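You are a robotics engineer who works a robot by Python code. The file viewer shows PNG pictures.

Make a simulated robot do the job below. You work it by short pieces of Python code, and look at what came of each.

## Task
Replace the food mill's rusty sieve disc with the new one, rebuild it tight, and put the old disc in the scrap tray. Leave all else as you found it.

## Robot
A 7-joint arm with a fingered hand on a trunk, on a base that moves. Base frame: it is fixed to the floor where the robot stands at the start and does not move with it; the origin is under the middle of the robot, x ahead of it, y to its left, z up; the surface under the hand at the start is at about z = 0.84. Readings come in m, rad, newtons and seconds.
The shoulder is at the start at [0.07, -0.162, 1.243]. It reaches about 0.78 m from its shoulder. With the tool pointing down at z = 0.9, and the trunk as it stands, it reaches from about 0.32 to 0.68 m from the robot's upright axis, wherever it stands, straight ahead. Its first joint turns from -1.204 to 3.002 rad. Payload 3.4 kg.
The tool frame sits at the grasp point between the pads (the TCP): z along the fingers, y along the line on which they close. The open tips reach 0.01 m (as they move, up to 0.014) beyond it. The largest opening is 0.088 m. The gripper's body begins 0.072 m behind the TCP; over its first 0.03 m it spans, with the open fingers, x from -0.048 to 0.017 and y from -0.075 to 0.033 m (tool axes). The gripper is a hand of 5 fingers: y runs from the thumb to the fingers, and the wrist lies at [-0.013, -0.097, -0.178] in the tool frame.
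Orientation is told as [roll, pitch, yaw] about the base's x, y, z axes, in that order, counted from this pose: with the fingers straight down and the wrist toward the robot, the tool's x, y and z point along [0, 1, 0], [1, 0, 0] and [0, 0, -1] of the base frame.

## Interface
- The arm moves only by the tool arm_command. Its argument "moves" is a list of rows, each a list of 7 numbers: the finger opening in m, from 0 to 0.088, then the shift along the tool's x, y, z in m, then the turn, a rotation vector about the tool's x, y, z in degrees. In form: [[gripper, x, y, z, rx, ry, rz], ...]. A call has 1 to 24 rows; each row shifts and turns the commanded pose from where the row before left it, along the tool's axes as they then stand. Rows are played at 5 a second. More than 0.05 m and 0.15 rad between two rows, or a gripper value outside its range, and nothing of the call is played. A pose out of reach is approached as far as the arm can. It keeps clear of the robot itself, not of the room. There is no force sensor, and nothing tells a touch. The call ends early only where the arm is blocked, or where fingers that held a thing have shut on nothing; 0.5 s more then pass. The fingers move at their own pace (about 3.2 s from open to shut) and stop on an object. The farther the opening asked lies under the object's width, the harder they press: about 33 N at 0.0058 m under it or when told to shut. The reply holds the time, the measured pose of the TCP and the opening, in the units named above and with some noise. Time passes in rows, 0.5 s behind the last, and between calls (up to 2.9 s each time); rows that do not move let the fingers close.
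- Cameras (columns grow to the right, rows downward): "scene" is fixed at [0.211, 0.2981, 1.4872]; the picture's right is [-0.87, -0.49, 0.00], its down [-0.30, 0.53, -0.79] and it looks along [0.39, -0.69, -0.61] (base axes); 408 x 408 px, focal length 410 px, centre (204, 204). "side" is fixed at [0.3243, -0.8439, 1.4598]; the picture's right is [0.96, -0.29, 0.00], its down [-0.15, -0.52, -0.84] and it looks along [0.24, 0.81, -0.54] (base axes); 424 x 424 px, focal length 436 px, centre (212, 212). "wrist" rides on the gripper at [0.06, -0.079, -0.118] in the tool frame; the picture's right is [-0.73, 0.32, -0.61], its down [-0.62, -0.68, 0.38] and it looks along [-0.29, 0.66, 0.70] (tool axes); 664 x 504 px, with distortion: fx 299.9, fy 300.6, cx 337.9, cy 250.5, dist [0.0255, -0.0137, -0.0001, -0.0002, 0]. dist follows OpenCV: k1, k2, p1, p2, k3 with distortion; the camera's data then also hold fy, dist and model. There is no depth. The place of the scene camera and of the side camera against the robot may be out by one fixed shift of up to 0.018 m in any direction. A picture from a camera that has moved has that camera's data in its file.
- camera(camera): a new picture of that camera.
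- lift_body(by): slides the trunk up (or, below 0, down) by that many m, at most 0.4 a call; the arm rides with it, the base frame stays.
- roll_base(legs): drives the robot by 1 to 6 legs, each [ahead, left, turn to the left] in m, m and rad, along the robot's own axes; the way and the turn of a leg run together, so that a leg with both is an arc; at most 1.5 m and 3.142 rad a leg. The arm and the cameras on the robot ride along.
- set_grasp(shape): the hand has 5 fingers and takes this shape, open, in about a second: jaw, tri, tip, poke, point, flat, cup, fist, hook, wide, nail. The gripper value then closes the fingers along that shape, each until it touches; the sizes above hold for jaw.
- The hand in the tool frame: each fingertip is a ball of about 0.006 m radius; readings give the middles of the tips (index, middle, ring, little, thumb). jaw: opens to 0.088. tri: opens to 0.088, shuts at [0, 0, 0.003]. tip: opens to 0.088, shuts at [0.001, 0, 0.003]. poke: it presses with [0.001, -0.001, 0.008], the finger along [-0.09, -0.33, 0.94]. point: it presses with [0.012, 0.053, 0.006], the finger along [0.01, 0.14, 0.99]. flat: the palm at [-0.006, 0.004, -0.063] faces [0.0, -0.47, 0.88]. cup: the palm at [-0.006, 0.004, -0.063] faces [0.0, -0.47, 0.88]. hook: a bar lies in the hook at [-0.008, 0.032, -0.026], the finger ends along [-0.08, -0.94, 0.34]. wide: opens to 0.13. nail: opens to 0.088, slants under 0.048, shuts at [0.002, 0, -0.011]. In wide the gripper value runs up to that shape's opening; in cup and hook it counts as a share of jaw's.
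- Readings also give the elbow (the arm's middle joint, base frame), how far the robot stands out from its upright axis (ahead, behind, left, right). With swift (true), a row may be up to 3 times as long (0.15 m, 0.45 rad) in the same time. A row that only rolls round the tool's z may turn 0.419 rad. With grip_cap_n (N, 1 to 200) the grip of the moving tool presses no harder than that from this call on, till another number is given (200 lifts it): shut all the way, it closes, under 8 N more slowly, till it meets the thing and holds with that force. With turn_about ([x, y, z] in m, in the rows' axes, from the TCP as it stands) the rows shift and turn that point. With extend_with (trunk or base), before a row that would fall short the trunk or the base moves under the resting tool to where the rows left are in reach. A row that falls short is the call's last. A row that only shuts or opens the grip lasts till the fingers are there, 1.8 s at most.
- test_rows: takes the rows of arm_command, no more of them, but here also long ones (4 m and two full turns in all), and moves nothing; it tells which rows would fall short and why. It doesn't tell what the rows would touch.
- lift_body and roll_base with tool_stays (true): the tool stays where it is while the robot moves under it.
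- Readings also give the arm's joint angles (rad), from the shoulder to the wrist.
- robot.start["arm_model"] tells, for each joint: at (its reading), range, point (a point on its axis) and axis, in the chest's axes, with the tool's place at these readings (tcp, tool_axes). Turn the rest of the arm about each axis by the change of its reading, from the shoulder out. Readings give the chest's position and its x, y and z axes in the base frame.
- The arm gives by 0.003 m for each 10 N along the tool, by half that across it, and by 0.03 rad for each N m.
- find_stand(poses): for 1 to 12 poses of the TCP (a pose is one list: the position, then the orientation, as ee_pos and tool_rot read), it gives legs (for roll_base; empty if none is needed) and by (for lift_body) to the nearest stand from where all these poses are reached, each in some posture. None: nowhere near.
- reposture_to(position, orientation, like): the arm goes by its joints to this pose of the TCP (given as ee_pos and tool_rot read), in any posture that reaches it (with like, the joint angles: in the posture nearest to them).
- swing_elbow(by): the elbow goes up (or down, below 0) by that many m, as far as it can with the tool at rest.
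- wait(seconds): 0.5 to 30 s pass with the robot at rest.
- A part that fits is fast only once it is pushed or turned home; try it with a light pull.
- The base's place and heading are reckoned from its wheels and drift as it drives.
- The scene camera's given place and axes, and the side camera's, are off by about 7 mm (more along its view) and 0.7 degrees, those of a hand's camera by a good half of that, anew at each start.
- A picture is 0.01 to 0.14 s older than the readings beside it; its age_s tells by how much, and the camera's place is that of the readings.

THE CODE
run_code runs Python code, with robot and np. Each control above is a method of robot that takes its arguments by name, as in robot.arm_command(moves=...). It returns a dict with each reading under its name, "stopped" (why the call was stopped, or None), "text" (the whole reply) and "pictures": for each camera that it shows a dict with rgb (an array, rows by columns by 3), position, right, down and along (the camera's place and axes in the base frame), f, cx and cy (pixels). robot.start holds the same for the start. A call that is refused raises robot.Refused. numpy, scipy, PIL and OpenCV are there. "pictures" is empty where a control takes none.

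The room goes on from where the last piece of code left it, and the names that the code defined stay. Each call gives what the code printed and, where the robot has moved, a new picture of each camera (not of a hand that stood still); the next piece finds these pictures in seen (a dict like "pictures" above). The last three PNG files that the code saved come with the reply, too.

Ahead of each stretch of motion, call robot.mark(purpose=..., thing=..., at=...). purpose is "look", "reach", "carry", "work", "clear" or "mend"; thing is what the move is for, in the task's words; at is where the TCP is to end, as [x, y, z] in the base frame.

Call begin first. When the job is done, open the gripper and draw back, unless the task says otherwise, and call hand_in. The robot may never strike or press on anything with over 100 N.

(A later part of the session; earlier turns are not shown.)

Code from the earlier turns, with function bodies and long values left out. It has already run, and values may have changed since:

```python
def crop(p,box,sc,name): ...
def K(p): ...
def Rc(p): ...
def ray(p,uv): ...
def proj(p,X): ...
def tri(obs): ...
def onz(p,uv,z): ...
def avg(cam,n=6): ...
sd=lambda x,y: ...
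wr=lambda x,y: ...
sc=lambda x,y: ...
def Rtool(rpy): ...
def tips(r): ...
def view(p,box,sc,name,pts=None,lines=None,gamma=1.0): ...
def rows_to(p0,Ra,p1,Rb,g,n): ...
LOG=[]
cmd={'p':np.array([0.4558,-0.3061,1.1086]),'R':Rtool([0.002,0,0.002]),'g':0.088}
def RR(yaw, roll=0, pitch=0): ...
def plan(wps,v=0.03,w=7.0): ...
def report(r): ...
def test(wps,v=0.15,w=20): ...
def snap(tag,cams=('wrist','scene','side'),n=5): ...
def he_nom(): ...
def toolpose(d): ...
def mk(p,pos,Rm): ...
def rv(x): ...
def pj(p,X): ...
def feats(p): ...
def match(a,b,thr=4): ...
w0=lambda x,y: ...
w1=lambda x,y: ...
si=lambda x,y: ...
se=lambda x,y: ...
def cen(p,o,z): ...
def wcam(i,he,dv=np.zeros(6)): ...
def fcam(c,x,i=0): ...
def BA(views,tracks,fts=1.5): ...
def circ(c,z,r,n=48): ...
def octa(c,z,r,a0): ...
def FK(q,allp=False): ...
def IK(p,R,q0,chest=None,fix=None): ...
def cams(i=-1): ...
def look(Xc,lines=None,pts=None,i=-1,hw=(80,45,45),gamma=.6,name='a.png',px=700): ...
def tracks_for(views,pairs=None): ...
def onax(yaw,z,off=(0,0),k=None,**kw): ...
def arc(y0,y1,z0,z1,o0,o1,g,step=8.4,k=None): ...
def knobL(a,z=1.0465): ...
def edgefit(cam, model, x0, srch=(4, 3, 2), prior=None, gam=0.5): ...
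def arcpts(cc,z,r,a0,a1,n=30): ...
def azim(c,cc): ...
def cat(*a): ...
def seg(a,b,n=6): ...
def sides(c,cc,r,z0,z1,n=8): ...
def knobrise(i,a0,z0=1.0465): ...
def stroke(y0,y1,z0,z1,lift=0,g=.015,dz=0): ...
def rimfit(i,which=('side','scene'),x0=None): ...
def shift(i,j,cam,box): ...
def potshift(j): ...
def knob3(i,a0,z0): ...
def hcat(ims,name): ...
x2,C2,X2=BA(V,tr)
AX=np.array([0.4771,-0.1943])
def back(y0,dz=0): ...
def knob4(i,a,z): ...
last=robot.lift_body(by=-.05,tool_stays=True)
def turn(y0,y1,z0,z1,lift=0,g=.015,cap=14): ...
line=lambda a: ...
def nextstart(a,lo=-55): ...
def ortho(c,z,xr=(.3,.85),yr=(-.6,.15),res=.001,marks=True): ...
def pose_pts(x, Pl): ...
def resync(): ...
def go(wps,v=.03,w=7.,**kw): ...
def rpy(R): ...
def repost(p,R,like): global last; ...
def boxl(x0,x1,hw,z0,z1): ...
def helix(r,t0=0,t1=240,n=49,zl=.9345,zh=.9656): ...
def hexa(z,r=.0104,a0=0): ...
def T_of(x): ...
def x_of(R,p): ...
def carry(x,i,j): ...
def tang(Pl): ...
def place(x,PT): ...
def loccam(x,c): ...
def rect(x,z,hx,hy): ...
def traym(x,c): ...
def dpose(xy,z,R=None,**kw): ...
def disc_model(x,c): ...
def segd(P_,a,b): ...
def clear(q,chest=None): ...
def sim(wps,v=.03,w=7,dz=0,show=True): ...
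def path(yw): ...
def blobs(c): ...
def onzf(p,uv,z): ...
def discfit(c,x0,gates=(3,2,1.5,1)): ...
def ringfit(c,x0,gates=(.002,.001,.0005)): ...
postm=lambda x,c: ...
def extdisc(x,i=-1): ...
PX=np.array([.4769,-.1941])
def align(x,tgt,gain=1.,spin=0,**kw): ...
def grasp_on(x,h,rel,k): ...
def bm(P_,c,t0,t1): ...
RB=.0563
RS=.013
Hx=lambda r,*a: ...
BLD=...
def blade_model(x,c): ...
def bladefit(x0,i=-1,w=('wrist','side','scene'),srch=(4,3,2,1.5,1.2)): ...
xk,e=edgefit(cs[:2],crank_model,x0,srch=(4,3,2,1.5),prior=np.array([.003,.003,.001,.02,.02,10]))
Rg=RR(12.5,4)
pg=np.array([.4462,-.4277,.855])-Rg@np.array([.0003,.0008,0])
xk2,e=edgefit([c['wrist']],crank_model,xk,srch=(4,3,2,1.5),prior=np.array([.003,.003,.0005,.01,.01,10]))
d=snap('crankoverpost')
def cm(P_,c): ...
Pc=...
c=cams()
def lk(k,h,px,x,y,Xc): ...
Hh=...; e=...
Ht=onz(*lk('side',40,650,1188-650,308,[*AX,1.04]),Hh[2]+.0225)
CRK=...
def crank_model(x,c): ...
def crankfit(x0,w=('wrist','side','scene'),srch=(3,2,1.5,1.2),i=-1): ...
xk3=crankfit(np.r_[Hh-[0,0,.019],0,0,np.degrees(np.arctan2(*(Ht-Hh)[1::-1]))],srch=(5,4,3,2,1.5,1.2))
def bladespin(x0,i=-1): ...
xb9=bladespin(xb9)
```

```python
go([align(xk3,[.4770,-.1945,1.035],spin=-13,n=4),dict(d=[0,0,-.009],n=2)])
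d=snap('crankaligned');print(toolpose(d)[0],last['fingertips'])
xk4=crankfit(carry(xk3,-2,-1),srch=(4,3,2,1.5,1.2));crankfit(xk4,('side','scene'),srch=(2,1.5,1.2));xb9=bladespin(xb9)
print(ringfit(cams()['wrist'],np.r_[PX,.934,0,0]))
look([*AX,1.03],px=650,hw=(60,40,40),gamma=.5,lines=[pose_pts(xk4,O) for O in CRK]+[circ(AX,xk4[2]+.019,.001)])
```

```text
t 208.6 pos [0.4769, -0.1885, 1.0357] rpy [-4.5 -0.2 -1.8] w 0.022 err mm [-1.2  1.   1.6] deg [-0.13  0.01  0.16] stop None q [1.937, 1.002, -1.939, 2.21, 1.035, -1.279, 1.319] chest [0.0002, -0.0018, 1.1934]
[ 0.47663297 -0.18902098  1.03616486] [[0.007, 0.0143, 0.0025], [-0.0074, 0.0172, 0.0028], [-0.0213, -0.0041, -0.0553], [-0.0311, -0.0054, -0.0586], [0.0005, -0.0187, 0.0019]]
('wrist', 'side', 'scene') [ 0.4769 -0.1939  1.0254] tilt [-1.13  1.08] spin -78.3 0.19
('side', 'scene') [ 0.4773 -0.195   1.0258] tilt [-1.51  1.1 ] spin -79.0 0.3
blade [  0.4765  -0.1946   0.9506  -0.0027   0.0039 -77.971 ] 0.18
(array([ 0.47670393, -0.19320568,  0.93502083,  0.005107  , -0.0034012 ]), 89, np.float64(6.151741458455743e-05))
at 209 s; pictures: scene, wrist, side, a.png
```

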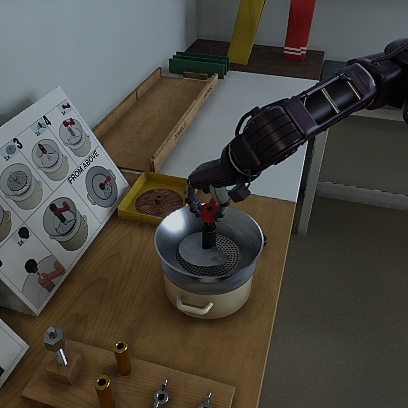

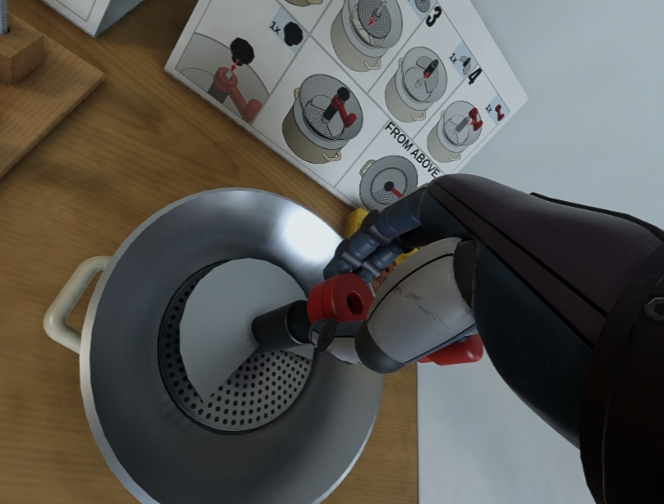

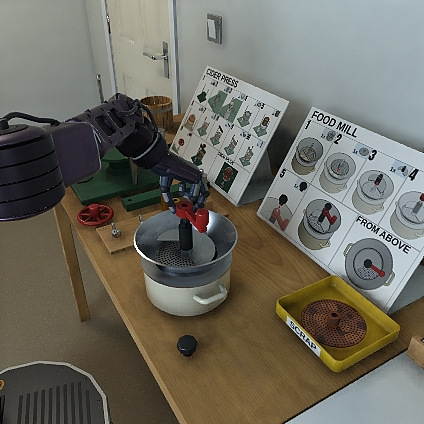

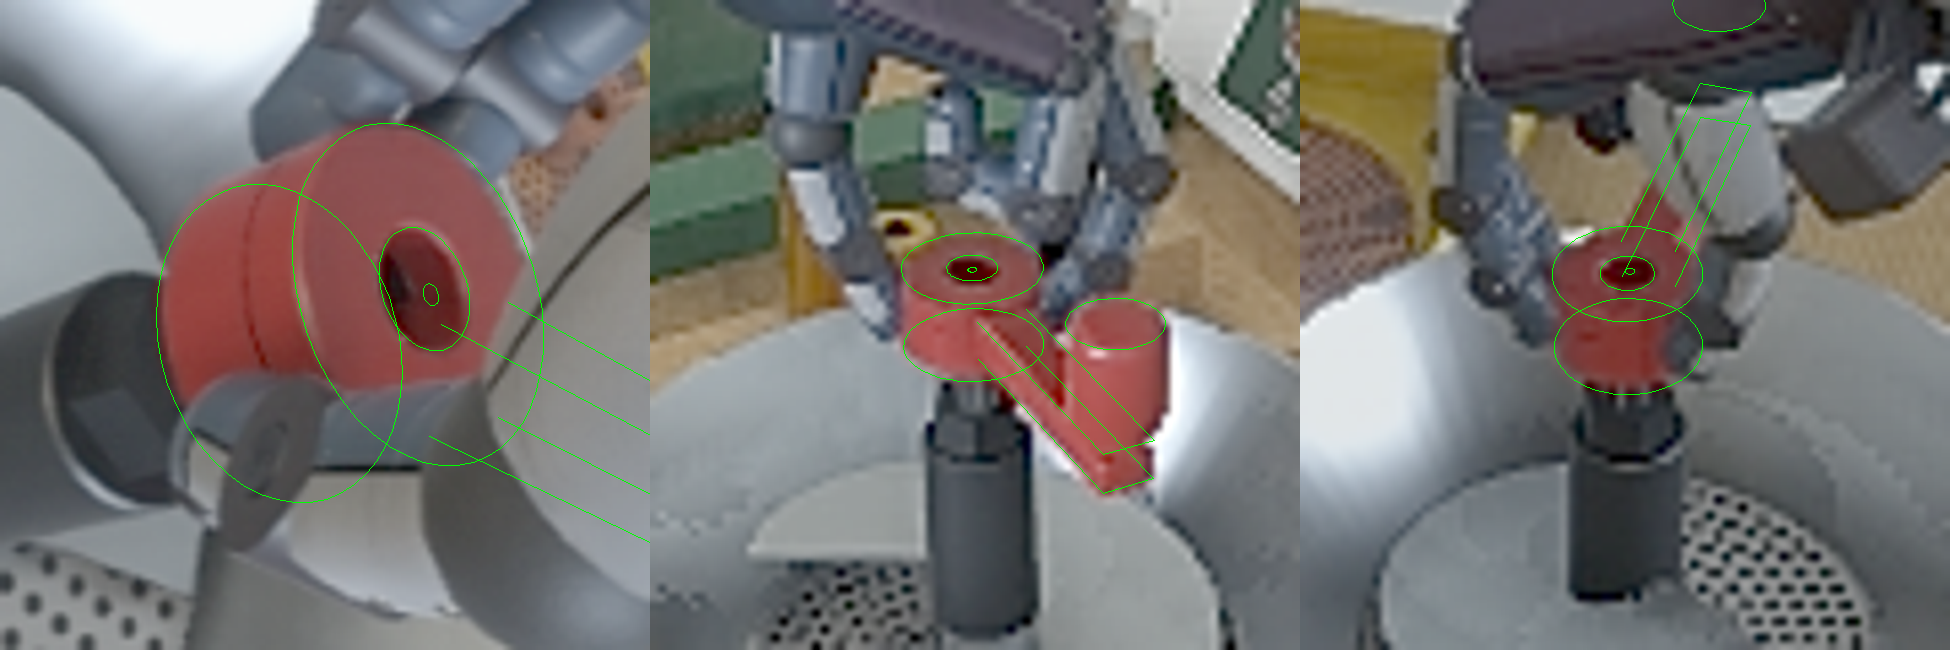

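```python
xcur=xk4
for zt,n in((1.0145,3),(1.006,3)):
    z0=toolpose(LOG[-1])[0][2]-xcur[2]+zt
    go([align(xcur,[*(xcur[:2]+([.4770,-.1944]-xcur[:2])*.6),zt],gain=.5,n=n)])
    d=snap('crankon');print(toolpose(d)[0],z0,last['fingertips'])
    xcur=crankfit(carry(xcur,-2,-1))
    if xcur[2]>zt+.002 or np.hypot(*xcur[3:5])>.06: print('halt');break
xb9=bladespin(xb9)
look([*AX,1.02],px=650,hw=(60,40,40),gamma=.5)
```

```text
t 209.5 pos [0.4777, -0.189, 1.0233] rpy [-3.5 -0.8 -1.8] w 0.0216 err mm [-0.3  0.9  0. ] deg [ 0.31 -0.11  0.23] stop None q [1.902, 1.016, -1.946, 2.217, 0.988, -1.251, 1.342] chest [0.0003, -0.0018, 1.1934]
[ 0.47791228 -0.1893812   1.02332228] 1.0252810812979305 [[0.008, 0.0149, 0.0029], [-0.0074, 0.0172, 0.0028], [-0.0213, -0.0041, -0.0553], [-0.0311, -0.0054, -0.0586], [0.0005, -0.0187, 0.0019]]
('wrist', 'side', 'scene') [ 0.4769 -0.1928  1.0136] tilt [-0.3   1.24] spin -78.0 0.23
t 210.6 pos [0.4777, -0.1891, 1.0195] rpy [-3.5 -1.8 -1.7] w 0.0227 err mm [-0.3  1.8  3.9] deg [ 0.13 -0.46  0.29] stop None q [1.881, 1.018, -1.95, 2.224, 0.942, -1.244, 1.363] chest [-0.0002, -0.0016, 1.1943]
[ 0.47758079 -0.18901987  1.01961799] 1.015684802146368 [[0.0068, 0.0146, 0.0033], [-0.008, 0.017, 0.0027], [-0.0213, -0.0041, -0.0553], [-0.0311, -0.0054, -0.0586], [0.0001, -0.0166, 0.0025]]
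('wrist', 'side', 'scene') [ 0.4772 -0.1923  1.0111] tilt [-0.37  0.52] spin -78.2 0.19
halt
blade [  0.4771  -0.195    0.9506   0.0018  -0.002  -78.0572] 0.14
at 211 s; pictures: scene, wrist, side, a.png
```

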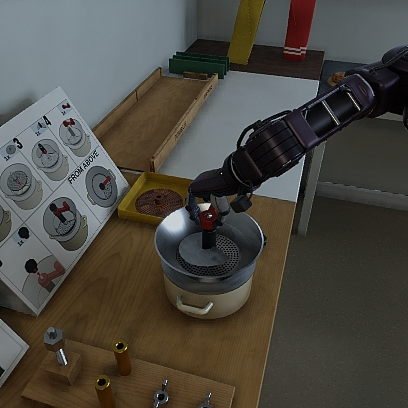

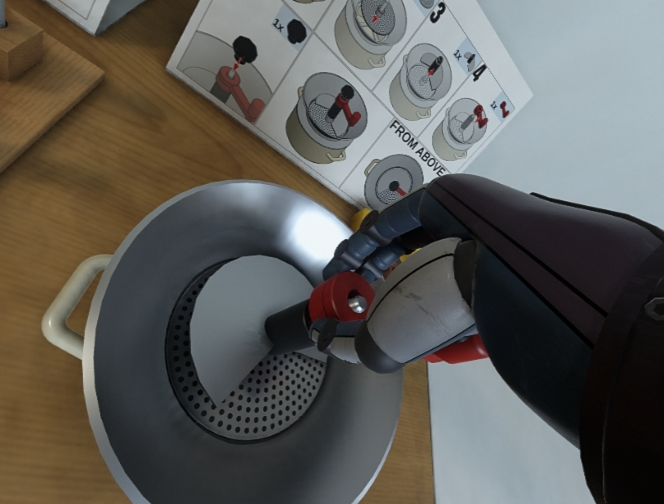

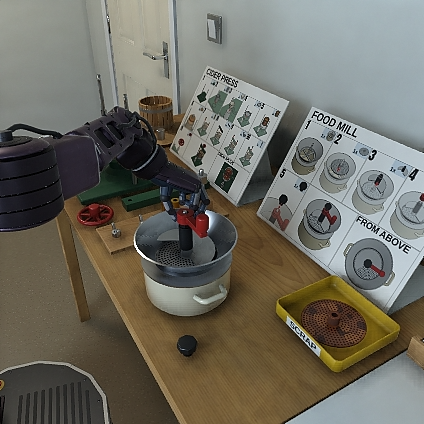

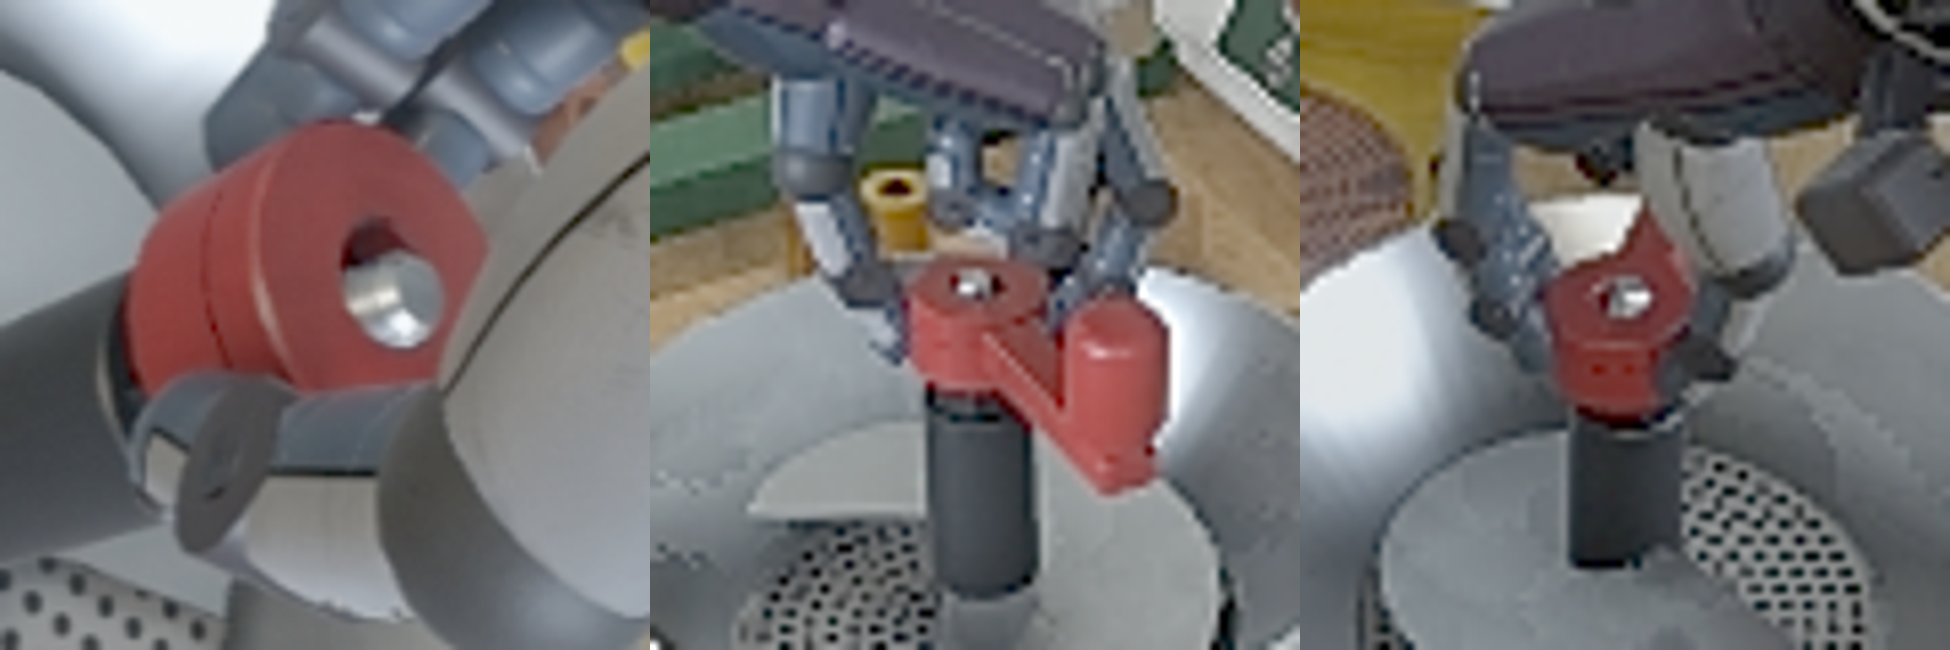

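```python
go([dict(d=[0,-.0005,.004],n=1),dict(d=[0,-.0012,0],n=2),dict(n=1),dict(d=[0,0,-.0035],n=2)])
d=snap('crankon');print(toolpose(d)[0],last['fingertips'])
xcur=crankfit(carry(xcur,-2,-1));xb9=bladespin(xb9)
look([*AX,1.02],px=650,hw=(60,40,40),gamma=.5)
```

```text
t 212.3 pos [0.4762, -0.1909, 1.0188] rpy [-3.6 -1.7 -2. ] w 0.0227 err mm [-1.8  1.7  2.7] deg [ 0.01 -0.4  -0.  ] stop None q [1.883, 1.028, -1.948, 2.227, 0.948, -1.244, 1.354] chest [0.0002, -0.0017, 1.1943]
[ 0.47638546 -0.19138954  1.01917436] [[0.0074, 0.0141, 0.0029], [-0.0067, 0.0168, 0.003], [-0.0213, -0.0041, -0.0553], [-0.0311, -0.0054, -0.0586], [0.0001, -0.0166, 0.0025]]
('wrist', 'side', 'scene') [ 0.4773 -0.1961  1.0094] tilt [-1.63 -0.27] spin -79.2 0.16
blade [  0.4765  -0.1947   0.9506  -0.0029   0.0004 -77.9989] 0.14
at 212 s; pictures: scene, wrist, side, a.png
```

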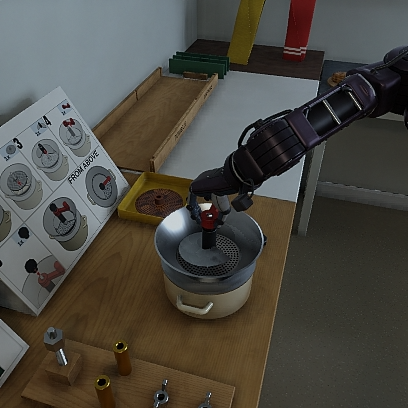

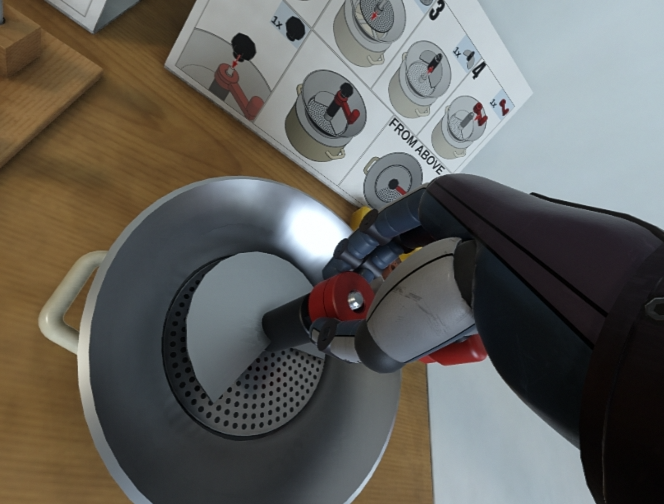

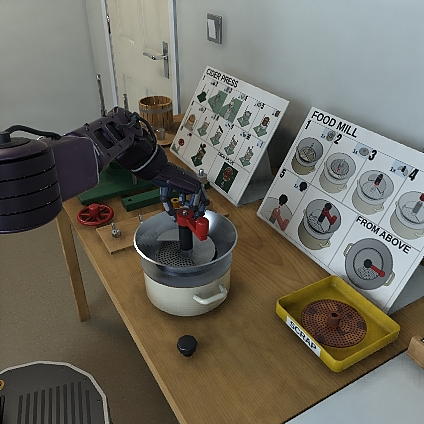

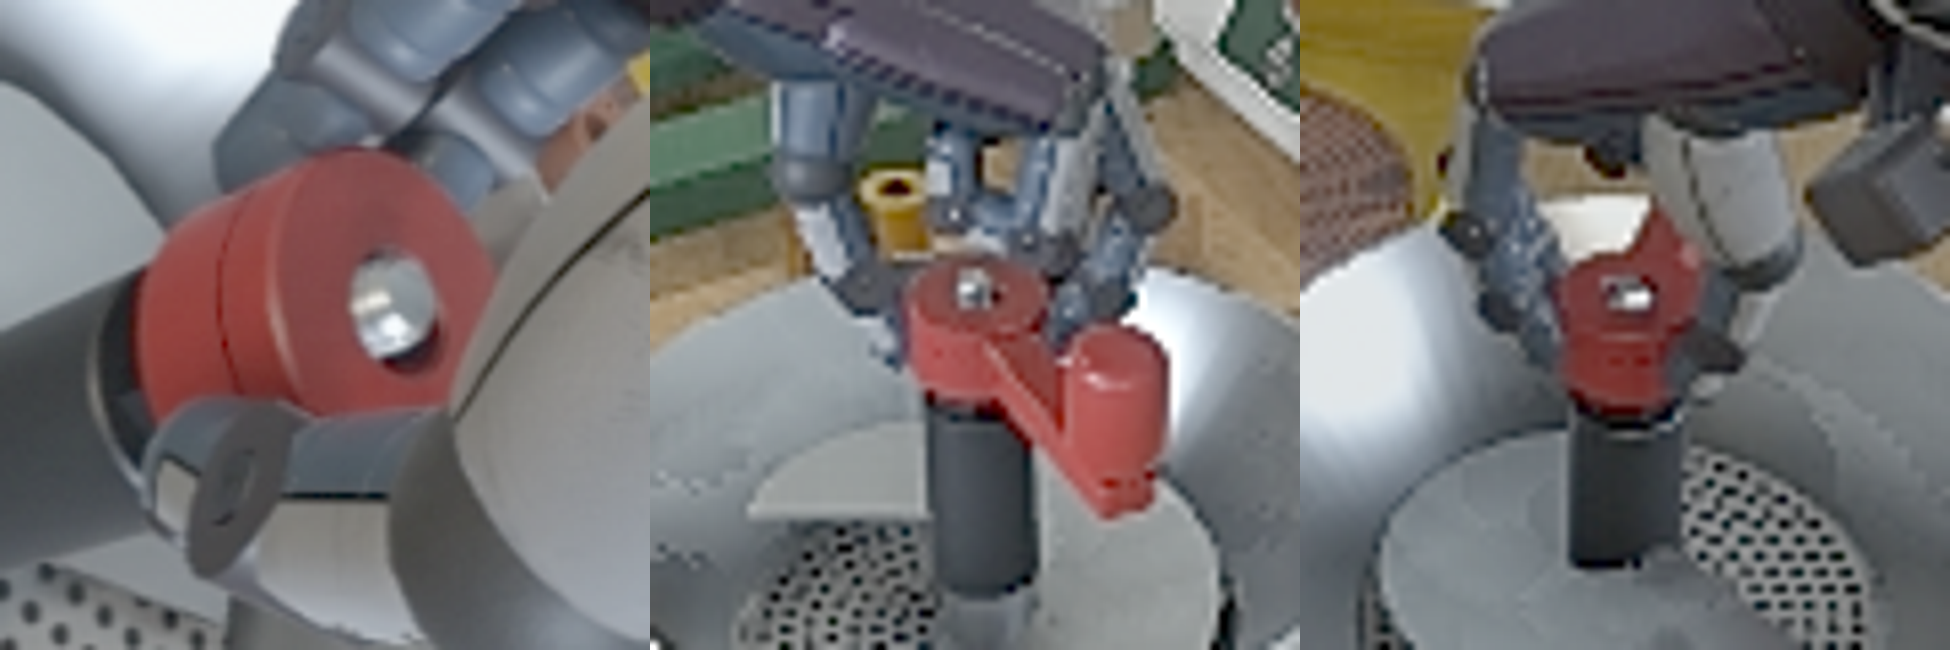

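```python
def rel(i=-1,zc=1.0105):
    c=cams(i)['wrist'];az=azim(c,AX)
    s_,e1=edgefit(c,lambda x,c:cat(sides(c,x,RS,.975,.997,14),arcpts(x,1.0013,RS-.0003,az-55,az+45,14)),AX,srch=(2.5,2,1.5))
    def m(x,c): return cat(arcpts(x,x[2]-.001,.0155,az-80,az+15,14),arcpts(x,x[2]+.0187,.0155,az+165,az+265,14),seg(*sides(c,x,.0155,x[2]-.001,x[2]+.019,2)[0][2:]))
    h,e2=edgefit(c,m,[*xcur[:2],zc],srch=(5,3,2,1.5),prior=np.array([1,1,.0002]))
    print('sleeve',s_.round(4),e1,'hub',h.round(4),e2)
    return view(c,(285,265,385,345),9,None,gamma=.5,lines=[circ(h,h[2]+.019,.0057),circ(h,h[2]+.019,.0155),circ(h,h[2]-.001,.0155),circ(s_,1.0013,RS),circ(s_,1.0305,.003)])
hcat([rel(-2),rel(-1)],'a.png')
hcat([view(cams(i)[k],b,14,None,gamma=.55) for k,b in(('side',(170,204,200,240)),('scene',(195,203,225,239))) for i in(-2,-1)],'b.png')
```

```text
sleeve [ 0.4771 -0.1951] 0.11 hub [ 0.4803 -0.1944  1.0084] 0.22
sleeve [ 0.4762 -0.1944] 0.11 hub [ 0.4811 -0.1974  1.0056] 0.18
at 212 s; pictures: a.png, b.png
```

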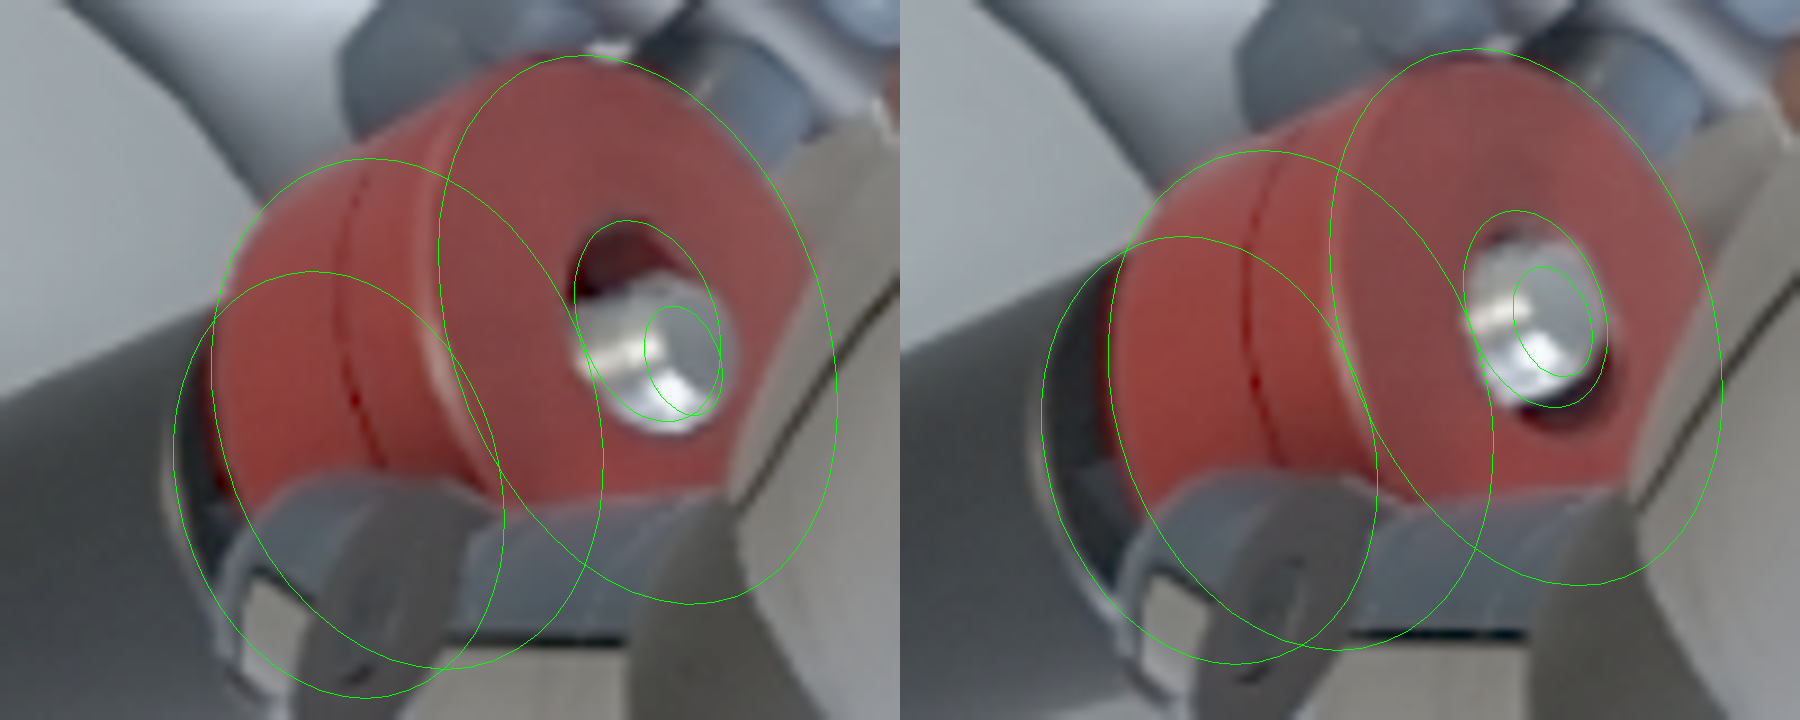

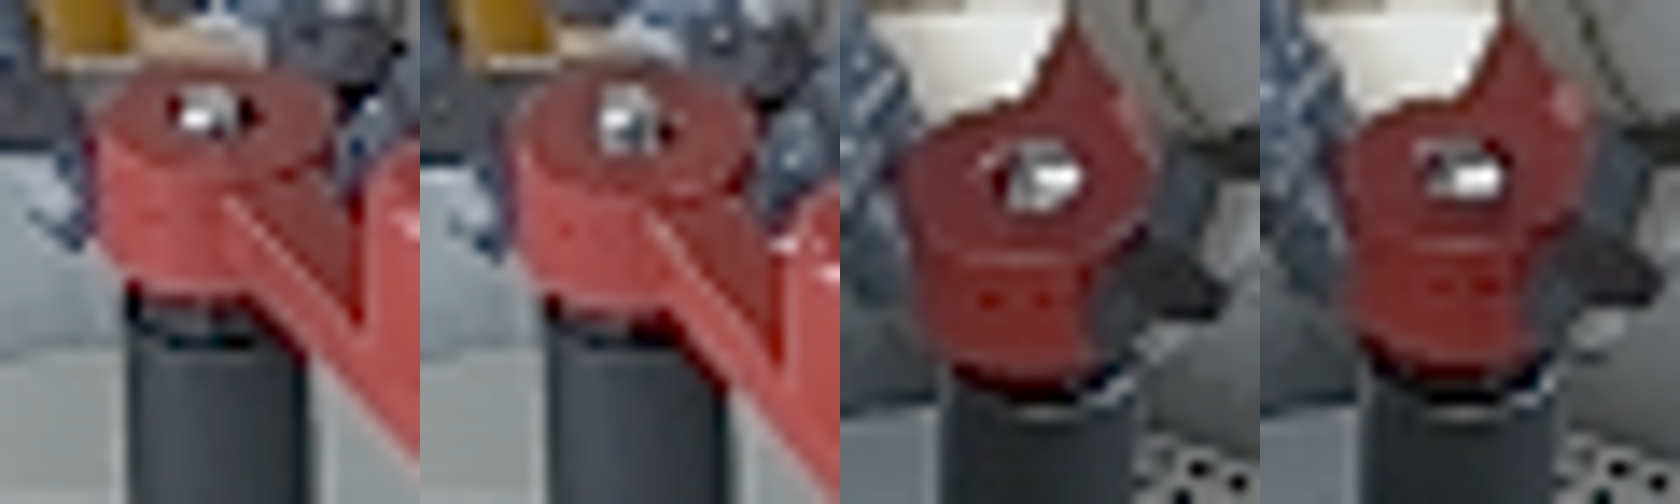

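```python
go([dict(d=[0,.0003,.0012],n=1),dict(d=[0,.0007,0],R=rv([0,0,np.radians(1)])@cmd['R'],n=3),dict(d=[0,0,-.002],n=2)])
d=snap('crankon');print(toolpose(d)[0],last['fingertips'])
xcur=crankfit(carry(xcur,-2,-1));xb9=bladespin(xb9)
look([*AX,1.02],px=650,hw=(60,25,25),gamma=.5)
```

```text
t 213.8 pos [0.4761, -0.1906, 1.0187] rpy [-3.5 -1.6 -1. ] w 0.0226 err mm [-1.9  1.   3.4] deg [ 0.14 -0.29 -0.03] stop None q [1.881, 1.031, -1.946, 2.225, 0.951, -1.236, 1.339] chest [0.0001, -0.0018, 1.1943]
[ 0.47631606 -0.19105715  1.01881141] [[0.0075, 0.013, 0.003], [-0.0067, 0.0168, 0.003], [-0.0213, -0.0041, -0.0553], [-0.0311, -0.0054, -0.0586], [0.0001, -0.0166, 0.0025]]
('wrist', 'side', 'scene') [ 0.4772 -0.1952  1.0097] tilt [-0.87 -0.78] spin -77.6 0.12
blade [  0.4764  -0.1946   0.9505  -0.0034   0.0032 -77.7986] 0.13
at 214 s; pictures: scene, wrist, side, a.png
```

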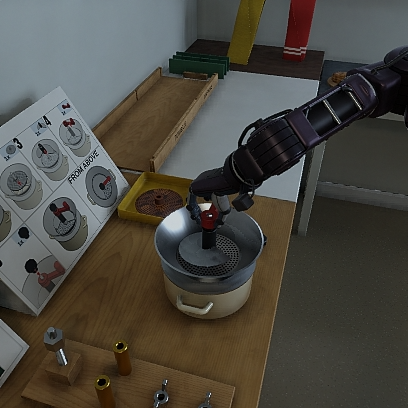

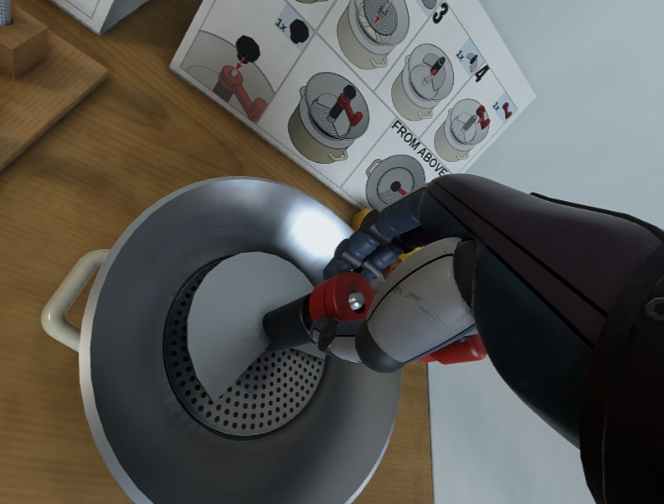

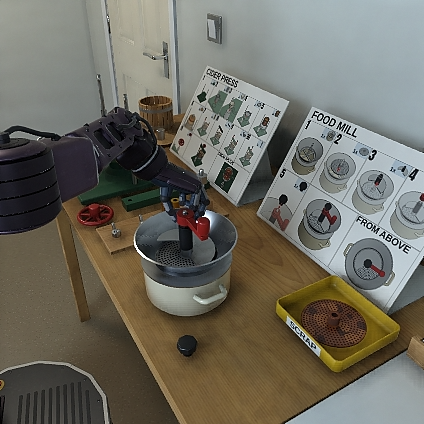

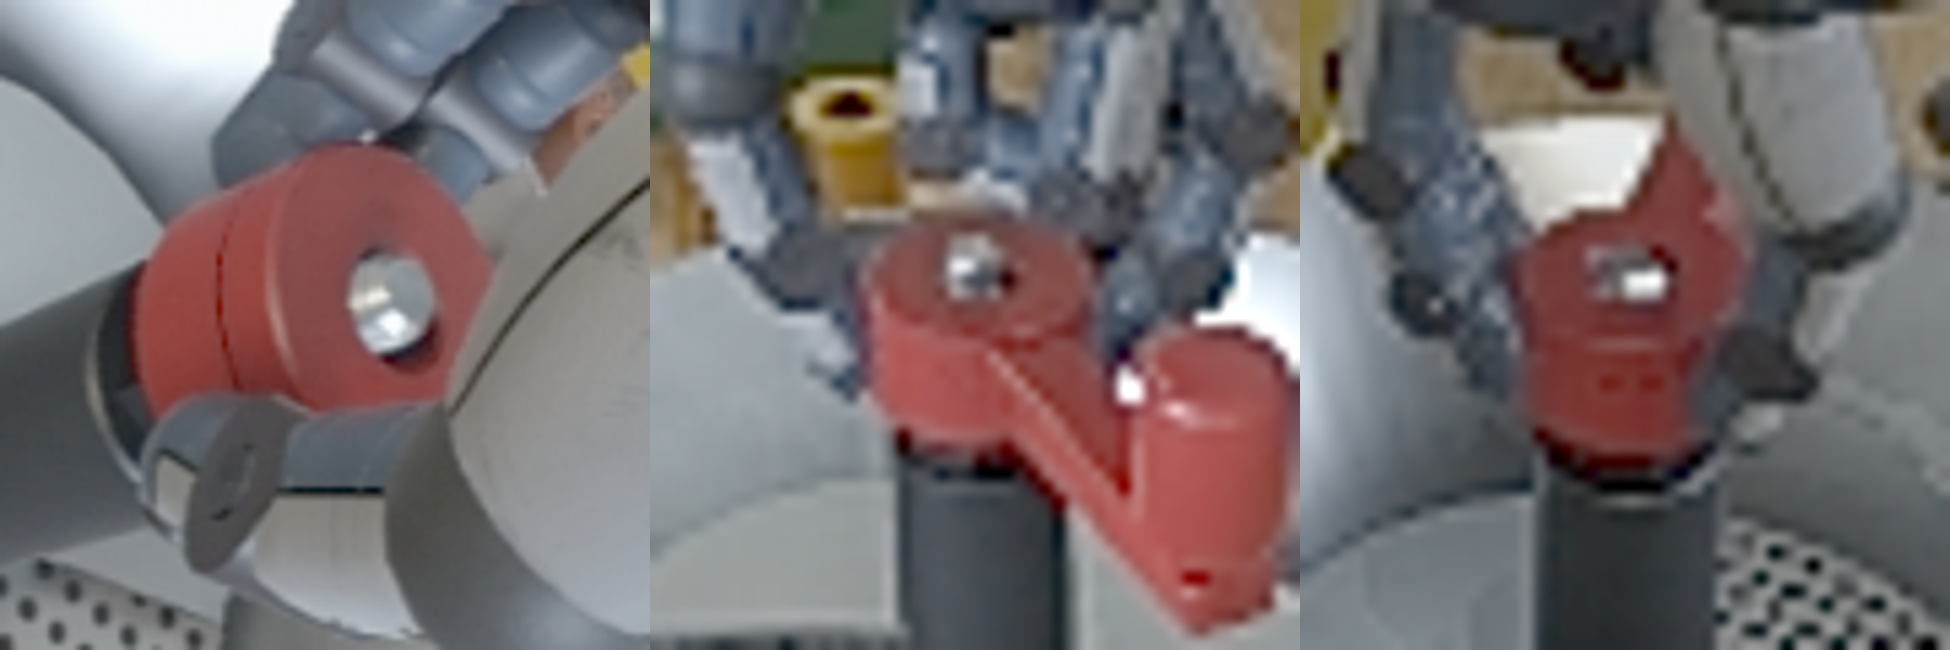

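```python
def about(Rd,piv,d=(0,0,0),base=None,**kw):
    p,R=(cmd['p'],cmd['R']) if base is None else base
    return dict(p=piv+Rd@(p-piv)+np.array(d),R=Rd@R,**kw)
piv=cmd['p']+xcur[:3]-toolpose(LOG[-1])[0];Rt_=rv(np.radians(3.5)*np.array([.707,.707,0]));u=np.array([-.707,.707,0])
go([about(Rt_,piv,[0,0,.002],n=2),about(Rt_,piv,u*.0018+[0,0,.0017],n=4),about(rv(np.radians(1.2)*np.array([.707,.707,0])),piv,u*.0014+[0,0,-.0005],n=3)])
d=snap('crankon');print(toolpose(d)[0],last['fingertips'])
xcur=crankfit(carry(xcur,-2,-1));xb9=bladespin(xb9)
look([*AX,1.02],px=650,hw=(60,25,25),gamma=.5)
```

```text
t 215.9 pos [0.4769, -0.1895, 1.0174] rpy [-2.6 -0.3 -1.2] w 0.0223 err mm [-0.3  1.3  2.5] deg [ 0.23  0.11 -0.19] stop None q [1.874, 1.037, -1.937, 2.215, 0.977, -1.222, 1.325] chest [0.0009, -0.0021, 1.1939]
[ 0.47637615 -0.19066723  1.01706959] [[0.0077, 0.0134, 0.003], [-0.0067, 0.0168, 0.003], [-0.0213, -0.0041, -0.0553], [-0.0311, -0.0054, -0.0586], [-0.0012, -0.0185, 0.0017]]
('wrist', 'side', 'scene') [ 0.4772 -0.1952  1.0067] tilt [2.52 0.47] spin -76.6 0.2
blade [  0.4769  -0.1948   0.9505  -0.0019   0.002  -78.0707] 0.13
at 216 s; pictures: scene, wrist, side, a.png
```

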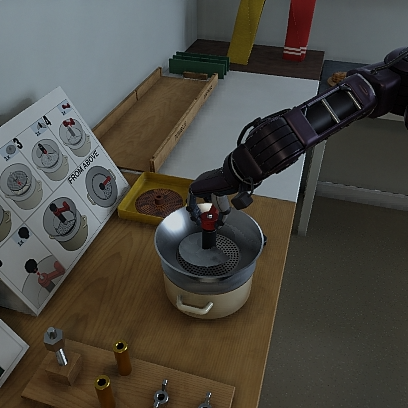

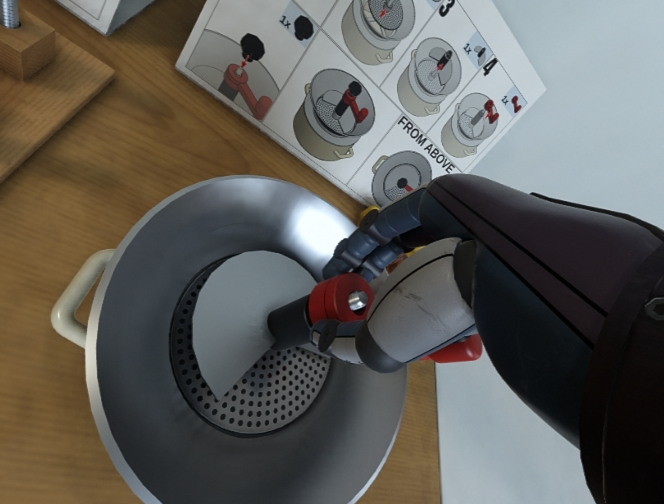

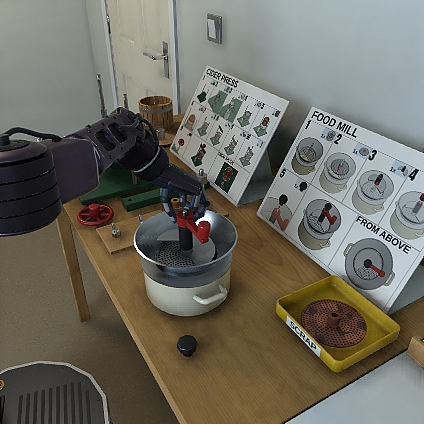

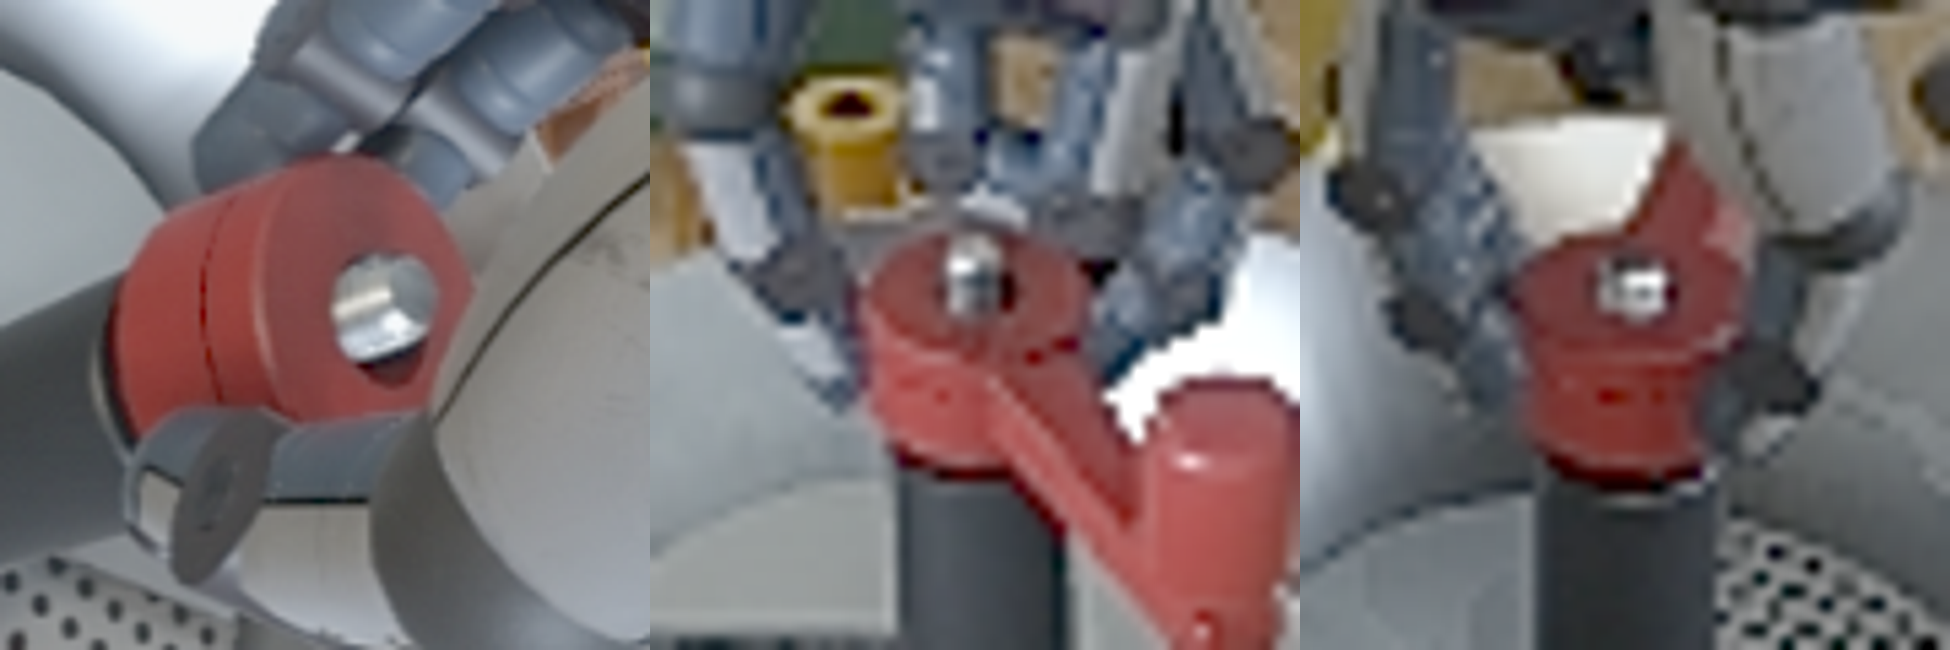

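```python
import inspect
look([*AX,1.01],hw=(150,45,45))
```

```text
at 216 s; pictures: none, as the robot has not moved
```

View /tmp/a.png

```text
The path /tmp/a.png does not exist. Please provide a valid path.
```

```python
snap('crank in hex')
look([*AX,1.01],hw=(150,45,45),name='b.png')
xcur=crankfit(xcur)
```

```text
('wrist', 'side', 'scene') [ 0.4768 -0.1955  1.0066] tilt [1.85 0.92] spin -76.4 0.21
at 216 s; pictures: none, as the robot has not moved
```

View /workdir/runs/start0/b.png

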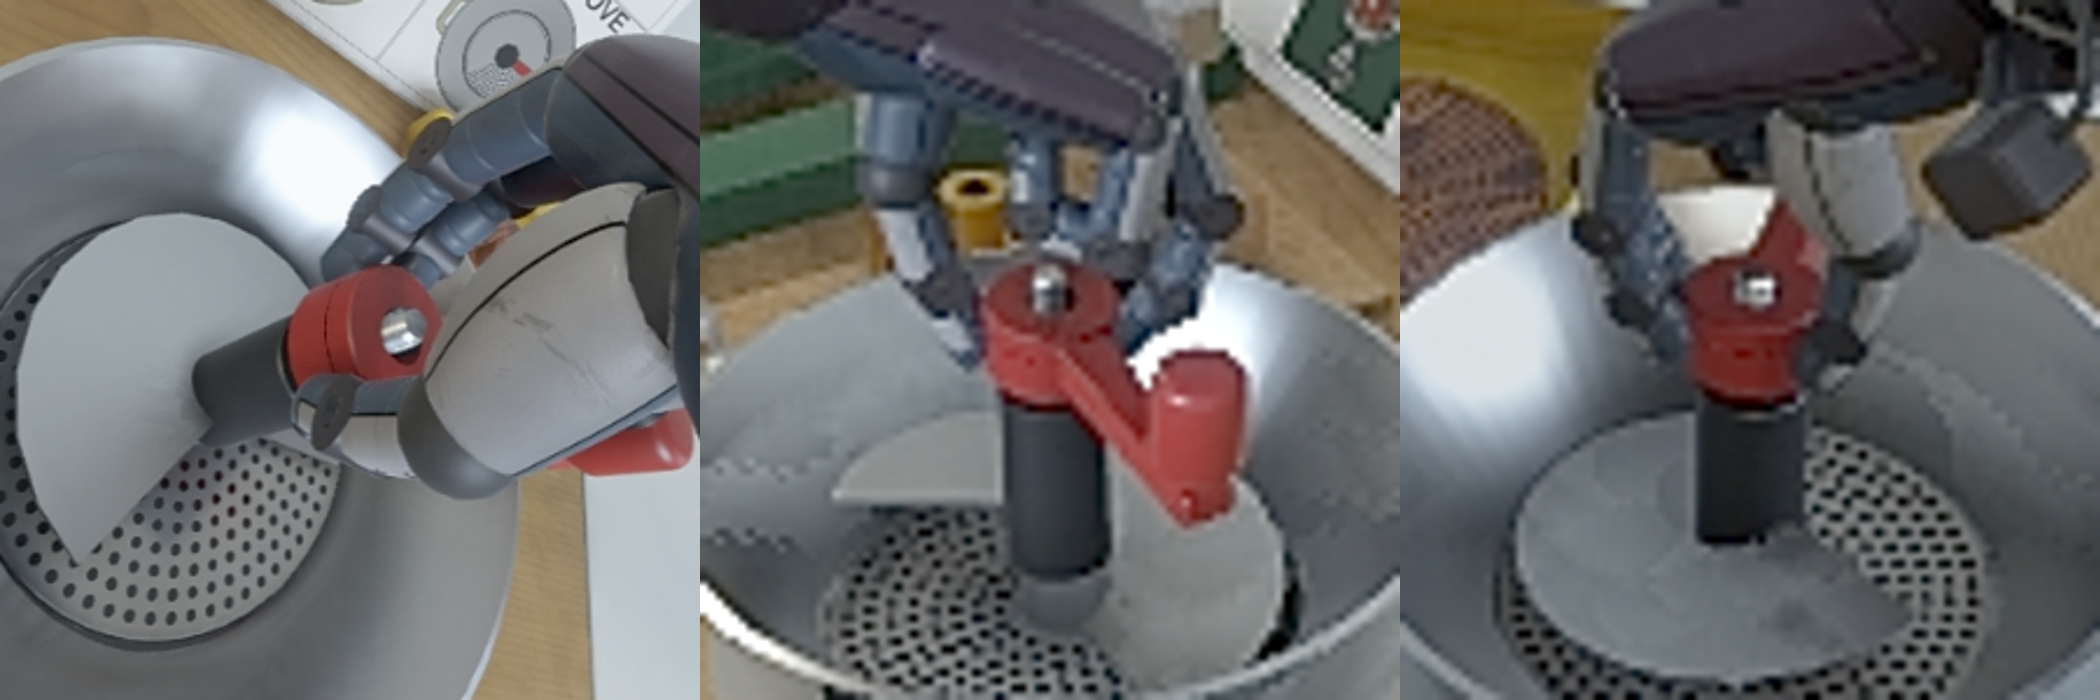

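```python
robot.mark(purpose='work',thing='crank',at=[0.477,-0.189,1.012])
i0=len(LOG)-1
piv=xcur[:3]+(cmd['p']-toolpose(LOG[-1])[0])
w=about(rv([-np.radians(1.5),-np.radians(.5),0]),piv,(0,.0006,-.005),n=4)
go([w])
snap('crank home')
xcur=crankfit(carry(xcur,i0,len(LOG)-1))
print(toolpose(LOG[-1])[0],cmd['p'],last['chest position'])
look([*AX,1.01],hw=(150,45,45),name='b.png')
```

```text
t 216.9 pos [0.4772, -0.1898, 1.0117] rpy [-3.8 -1.3 -1.1] w 0.0218 err mm [0.1 0.1 1.9] deg [ 0.51 -0.35 -0.14] stop None q [1.859, 1.021, -1.946, 2.222, 0.932, -1.239, 1.349] chest [0.0008, -0.0024, 1.1938]
('wrist', 'side', 'scene') [ 0.478  -0.195   1.0015] tilt [-0.52 -0.57] spin -78.2 0.23
[ 0.47752753 -0.19026987  1.01187116] [ 0.4770613  -0.18989286  1.00978277] [0.0008, -0.0024, 1.1938]
at 217 s; pictures: scene, wrist, side
```

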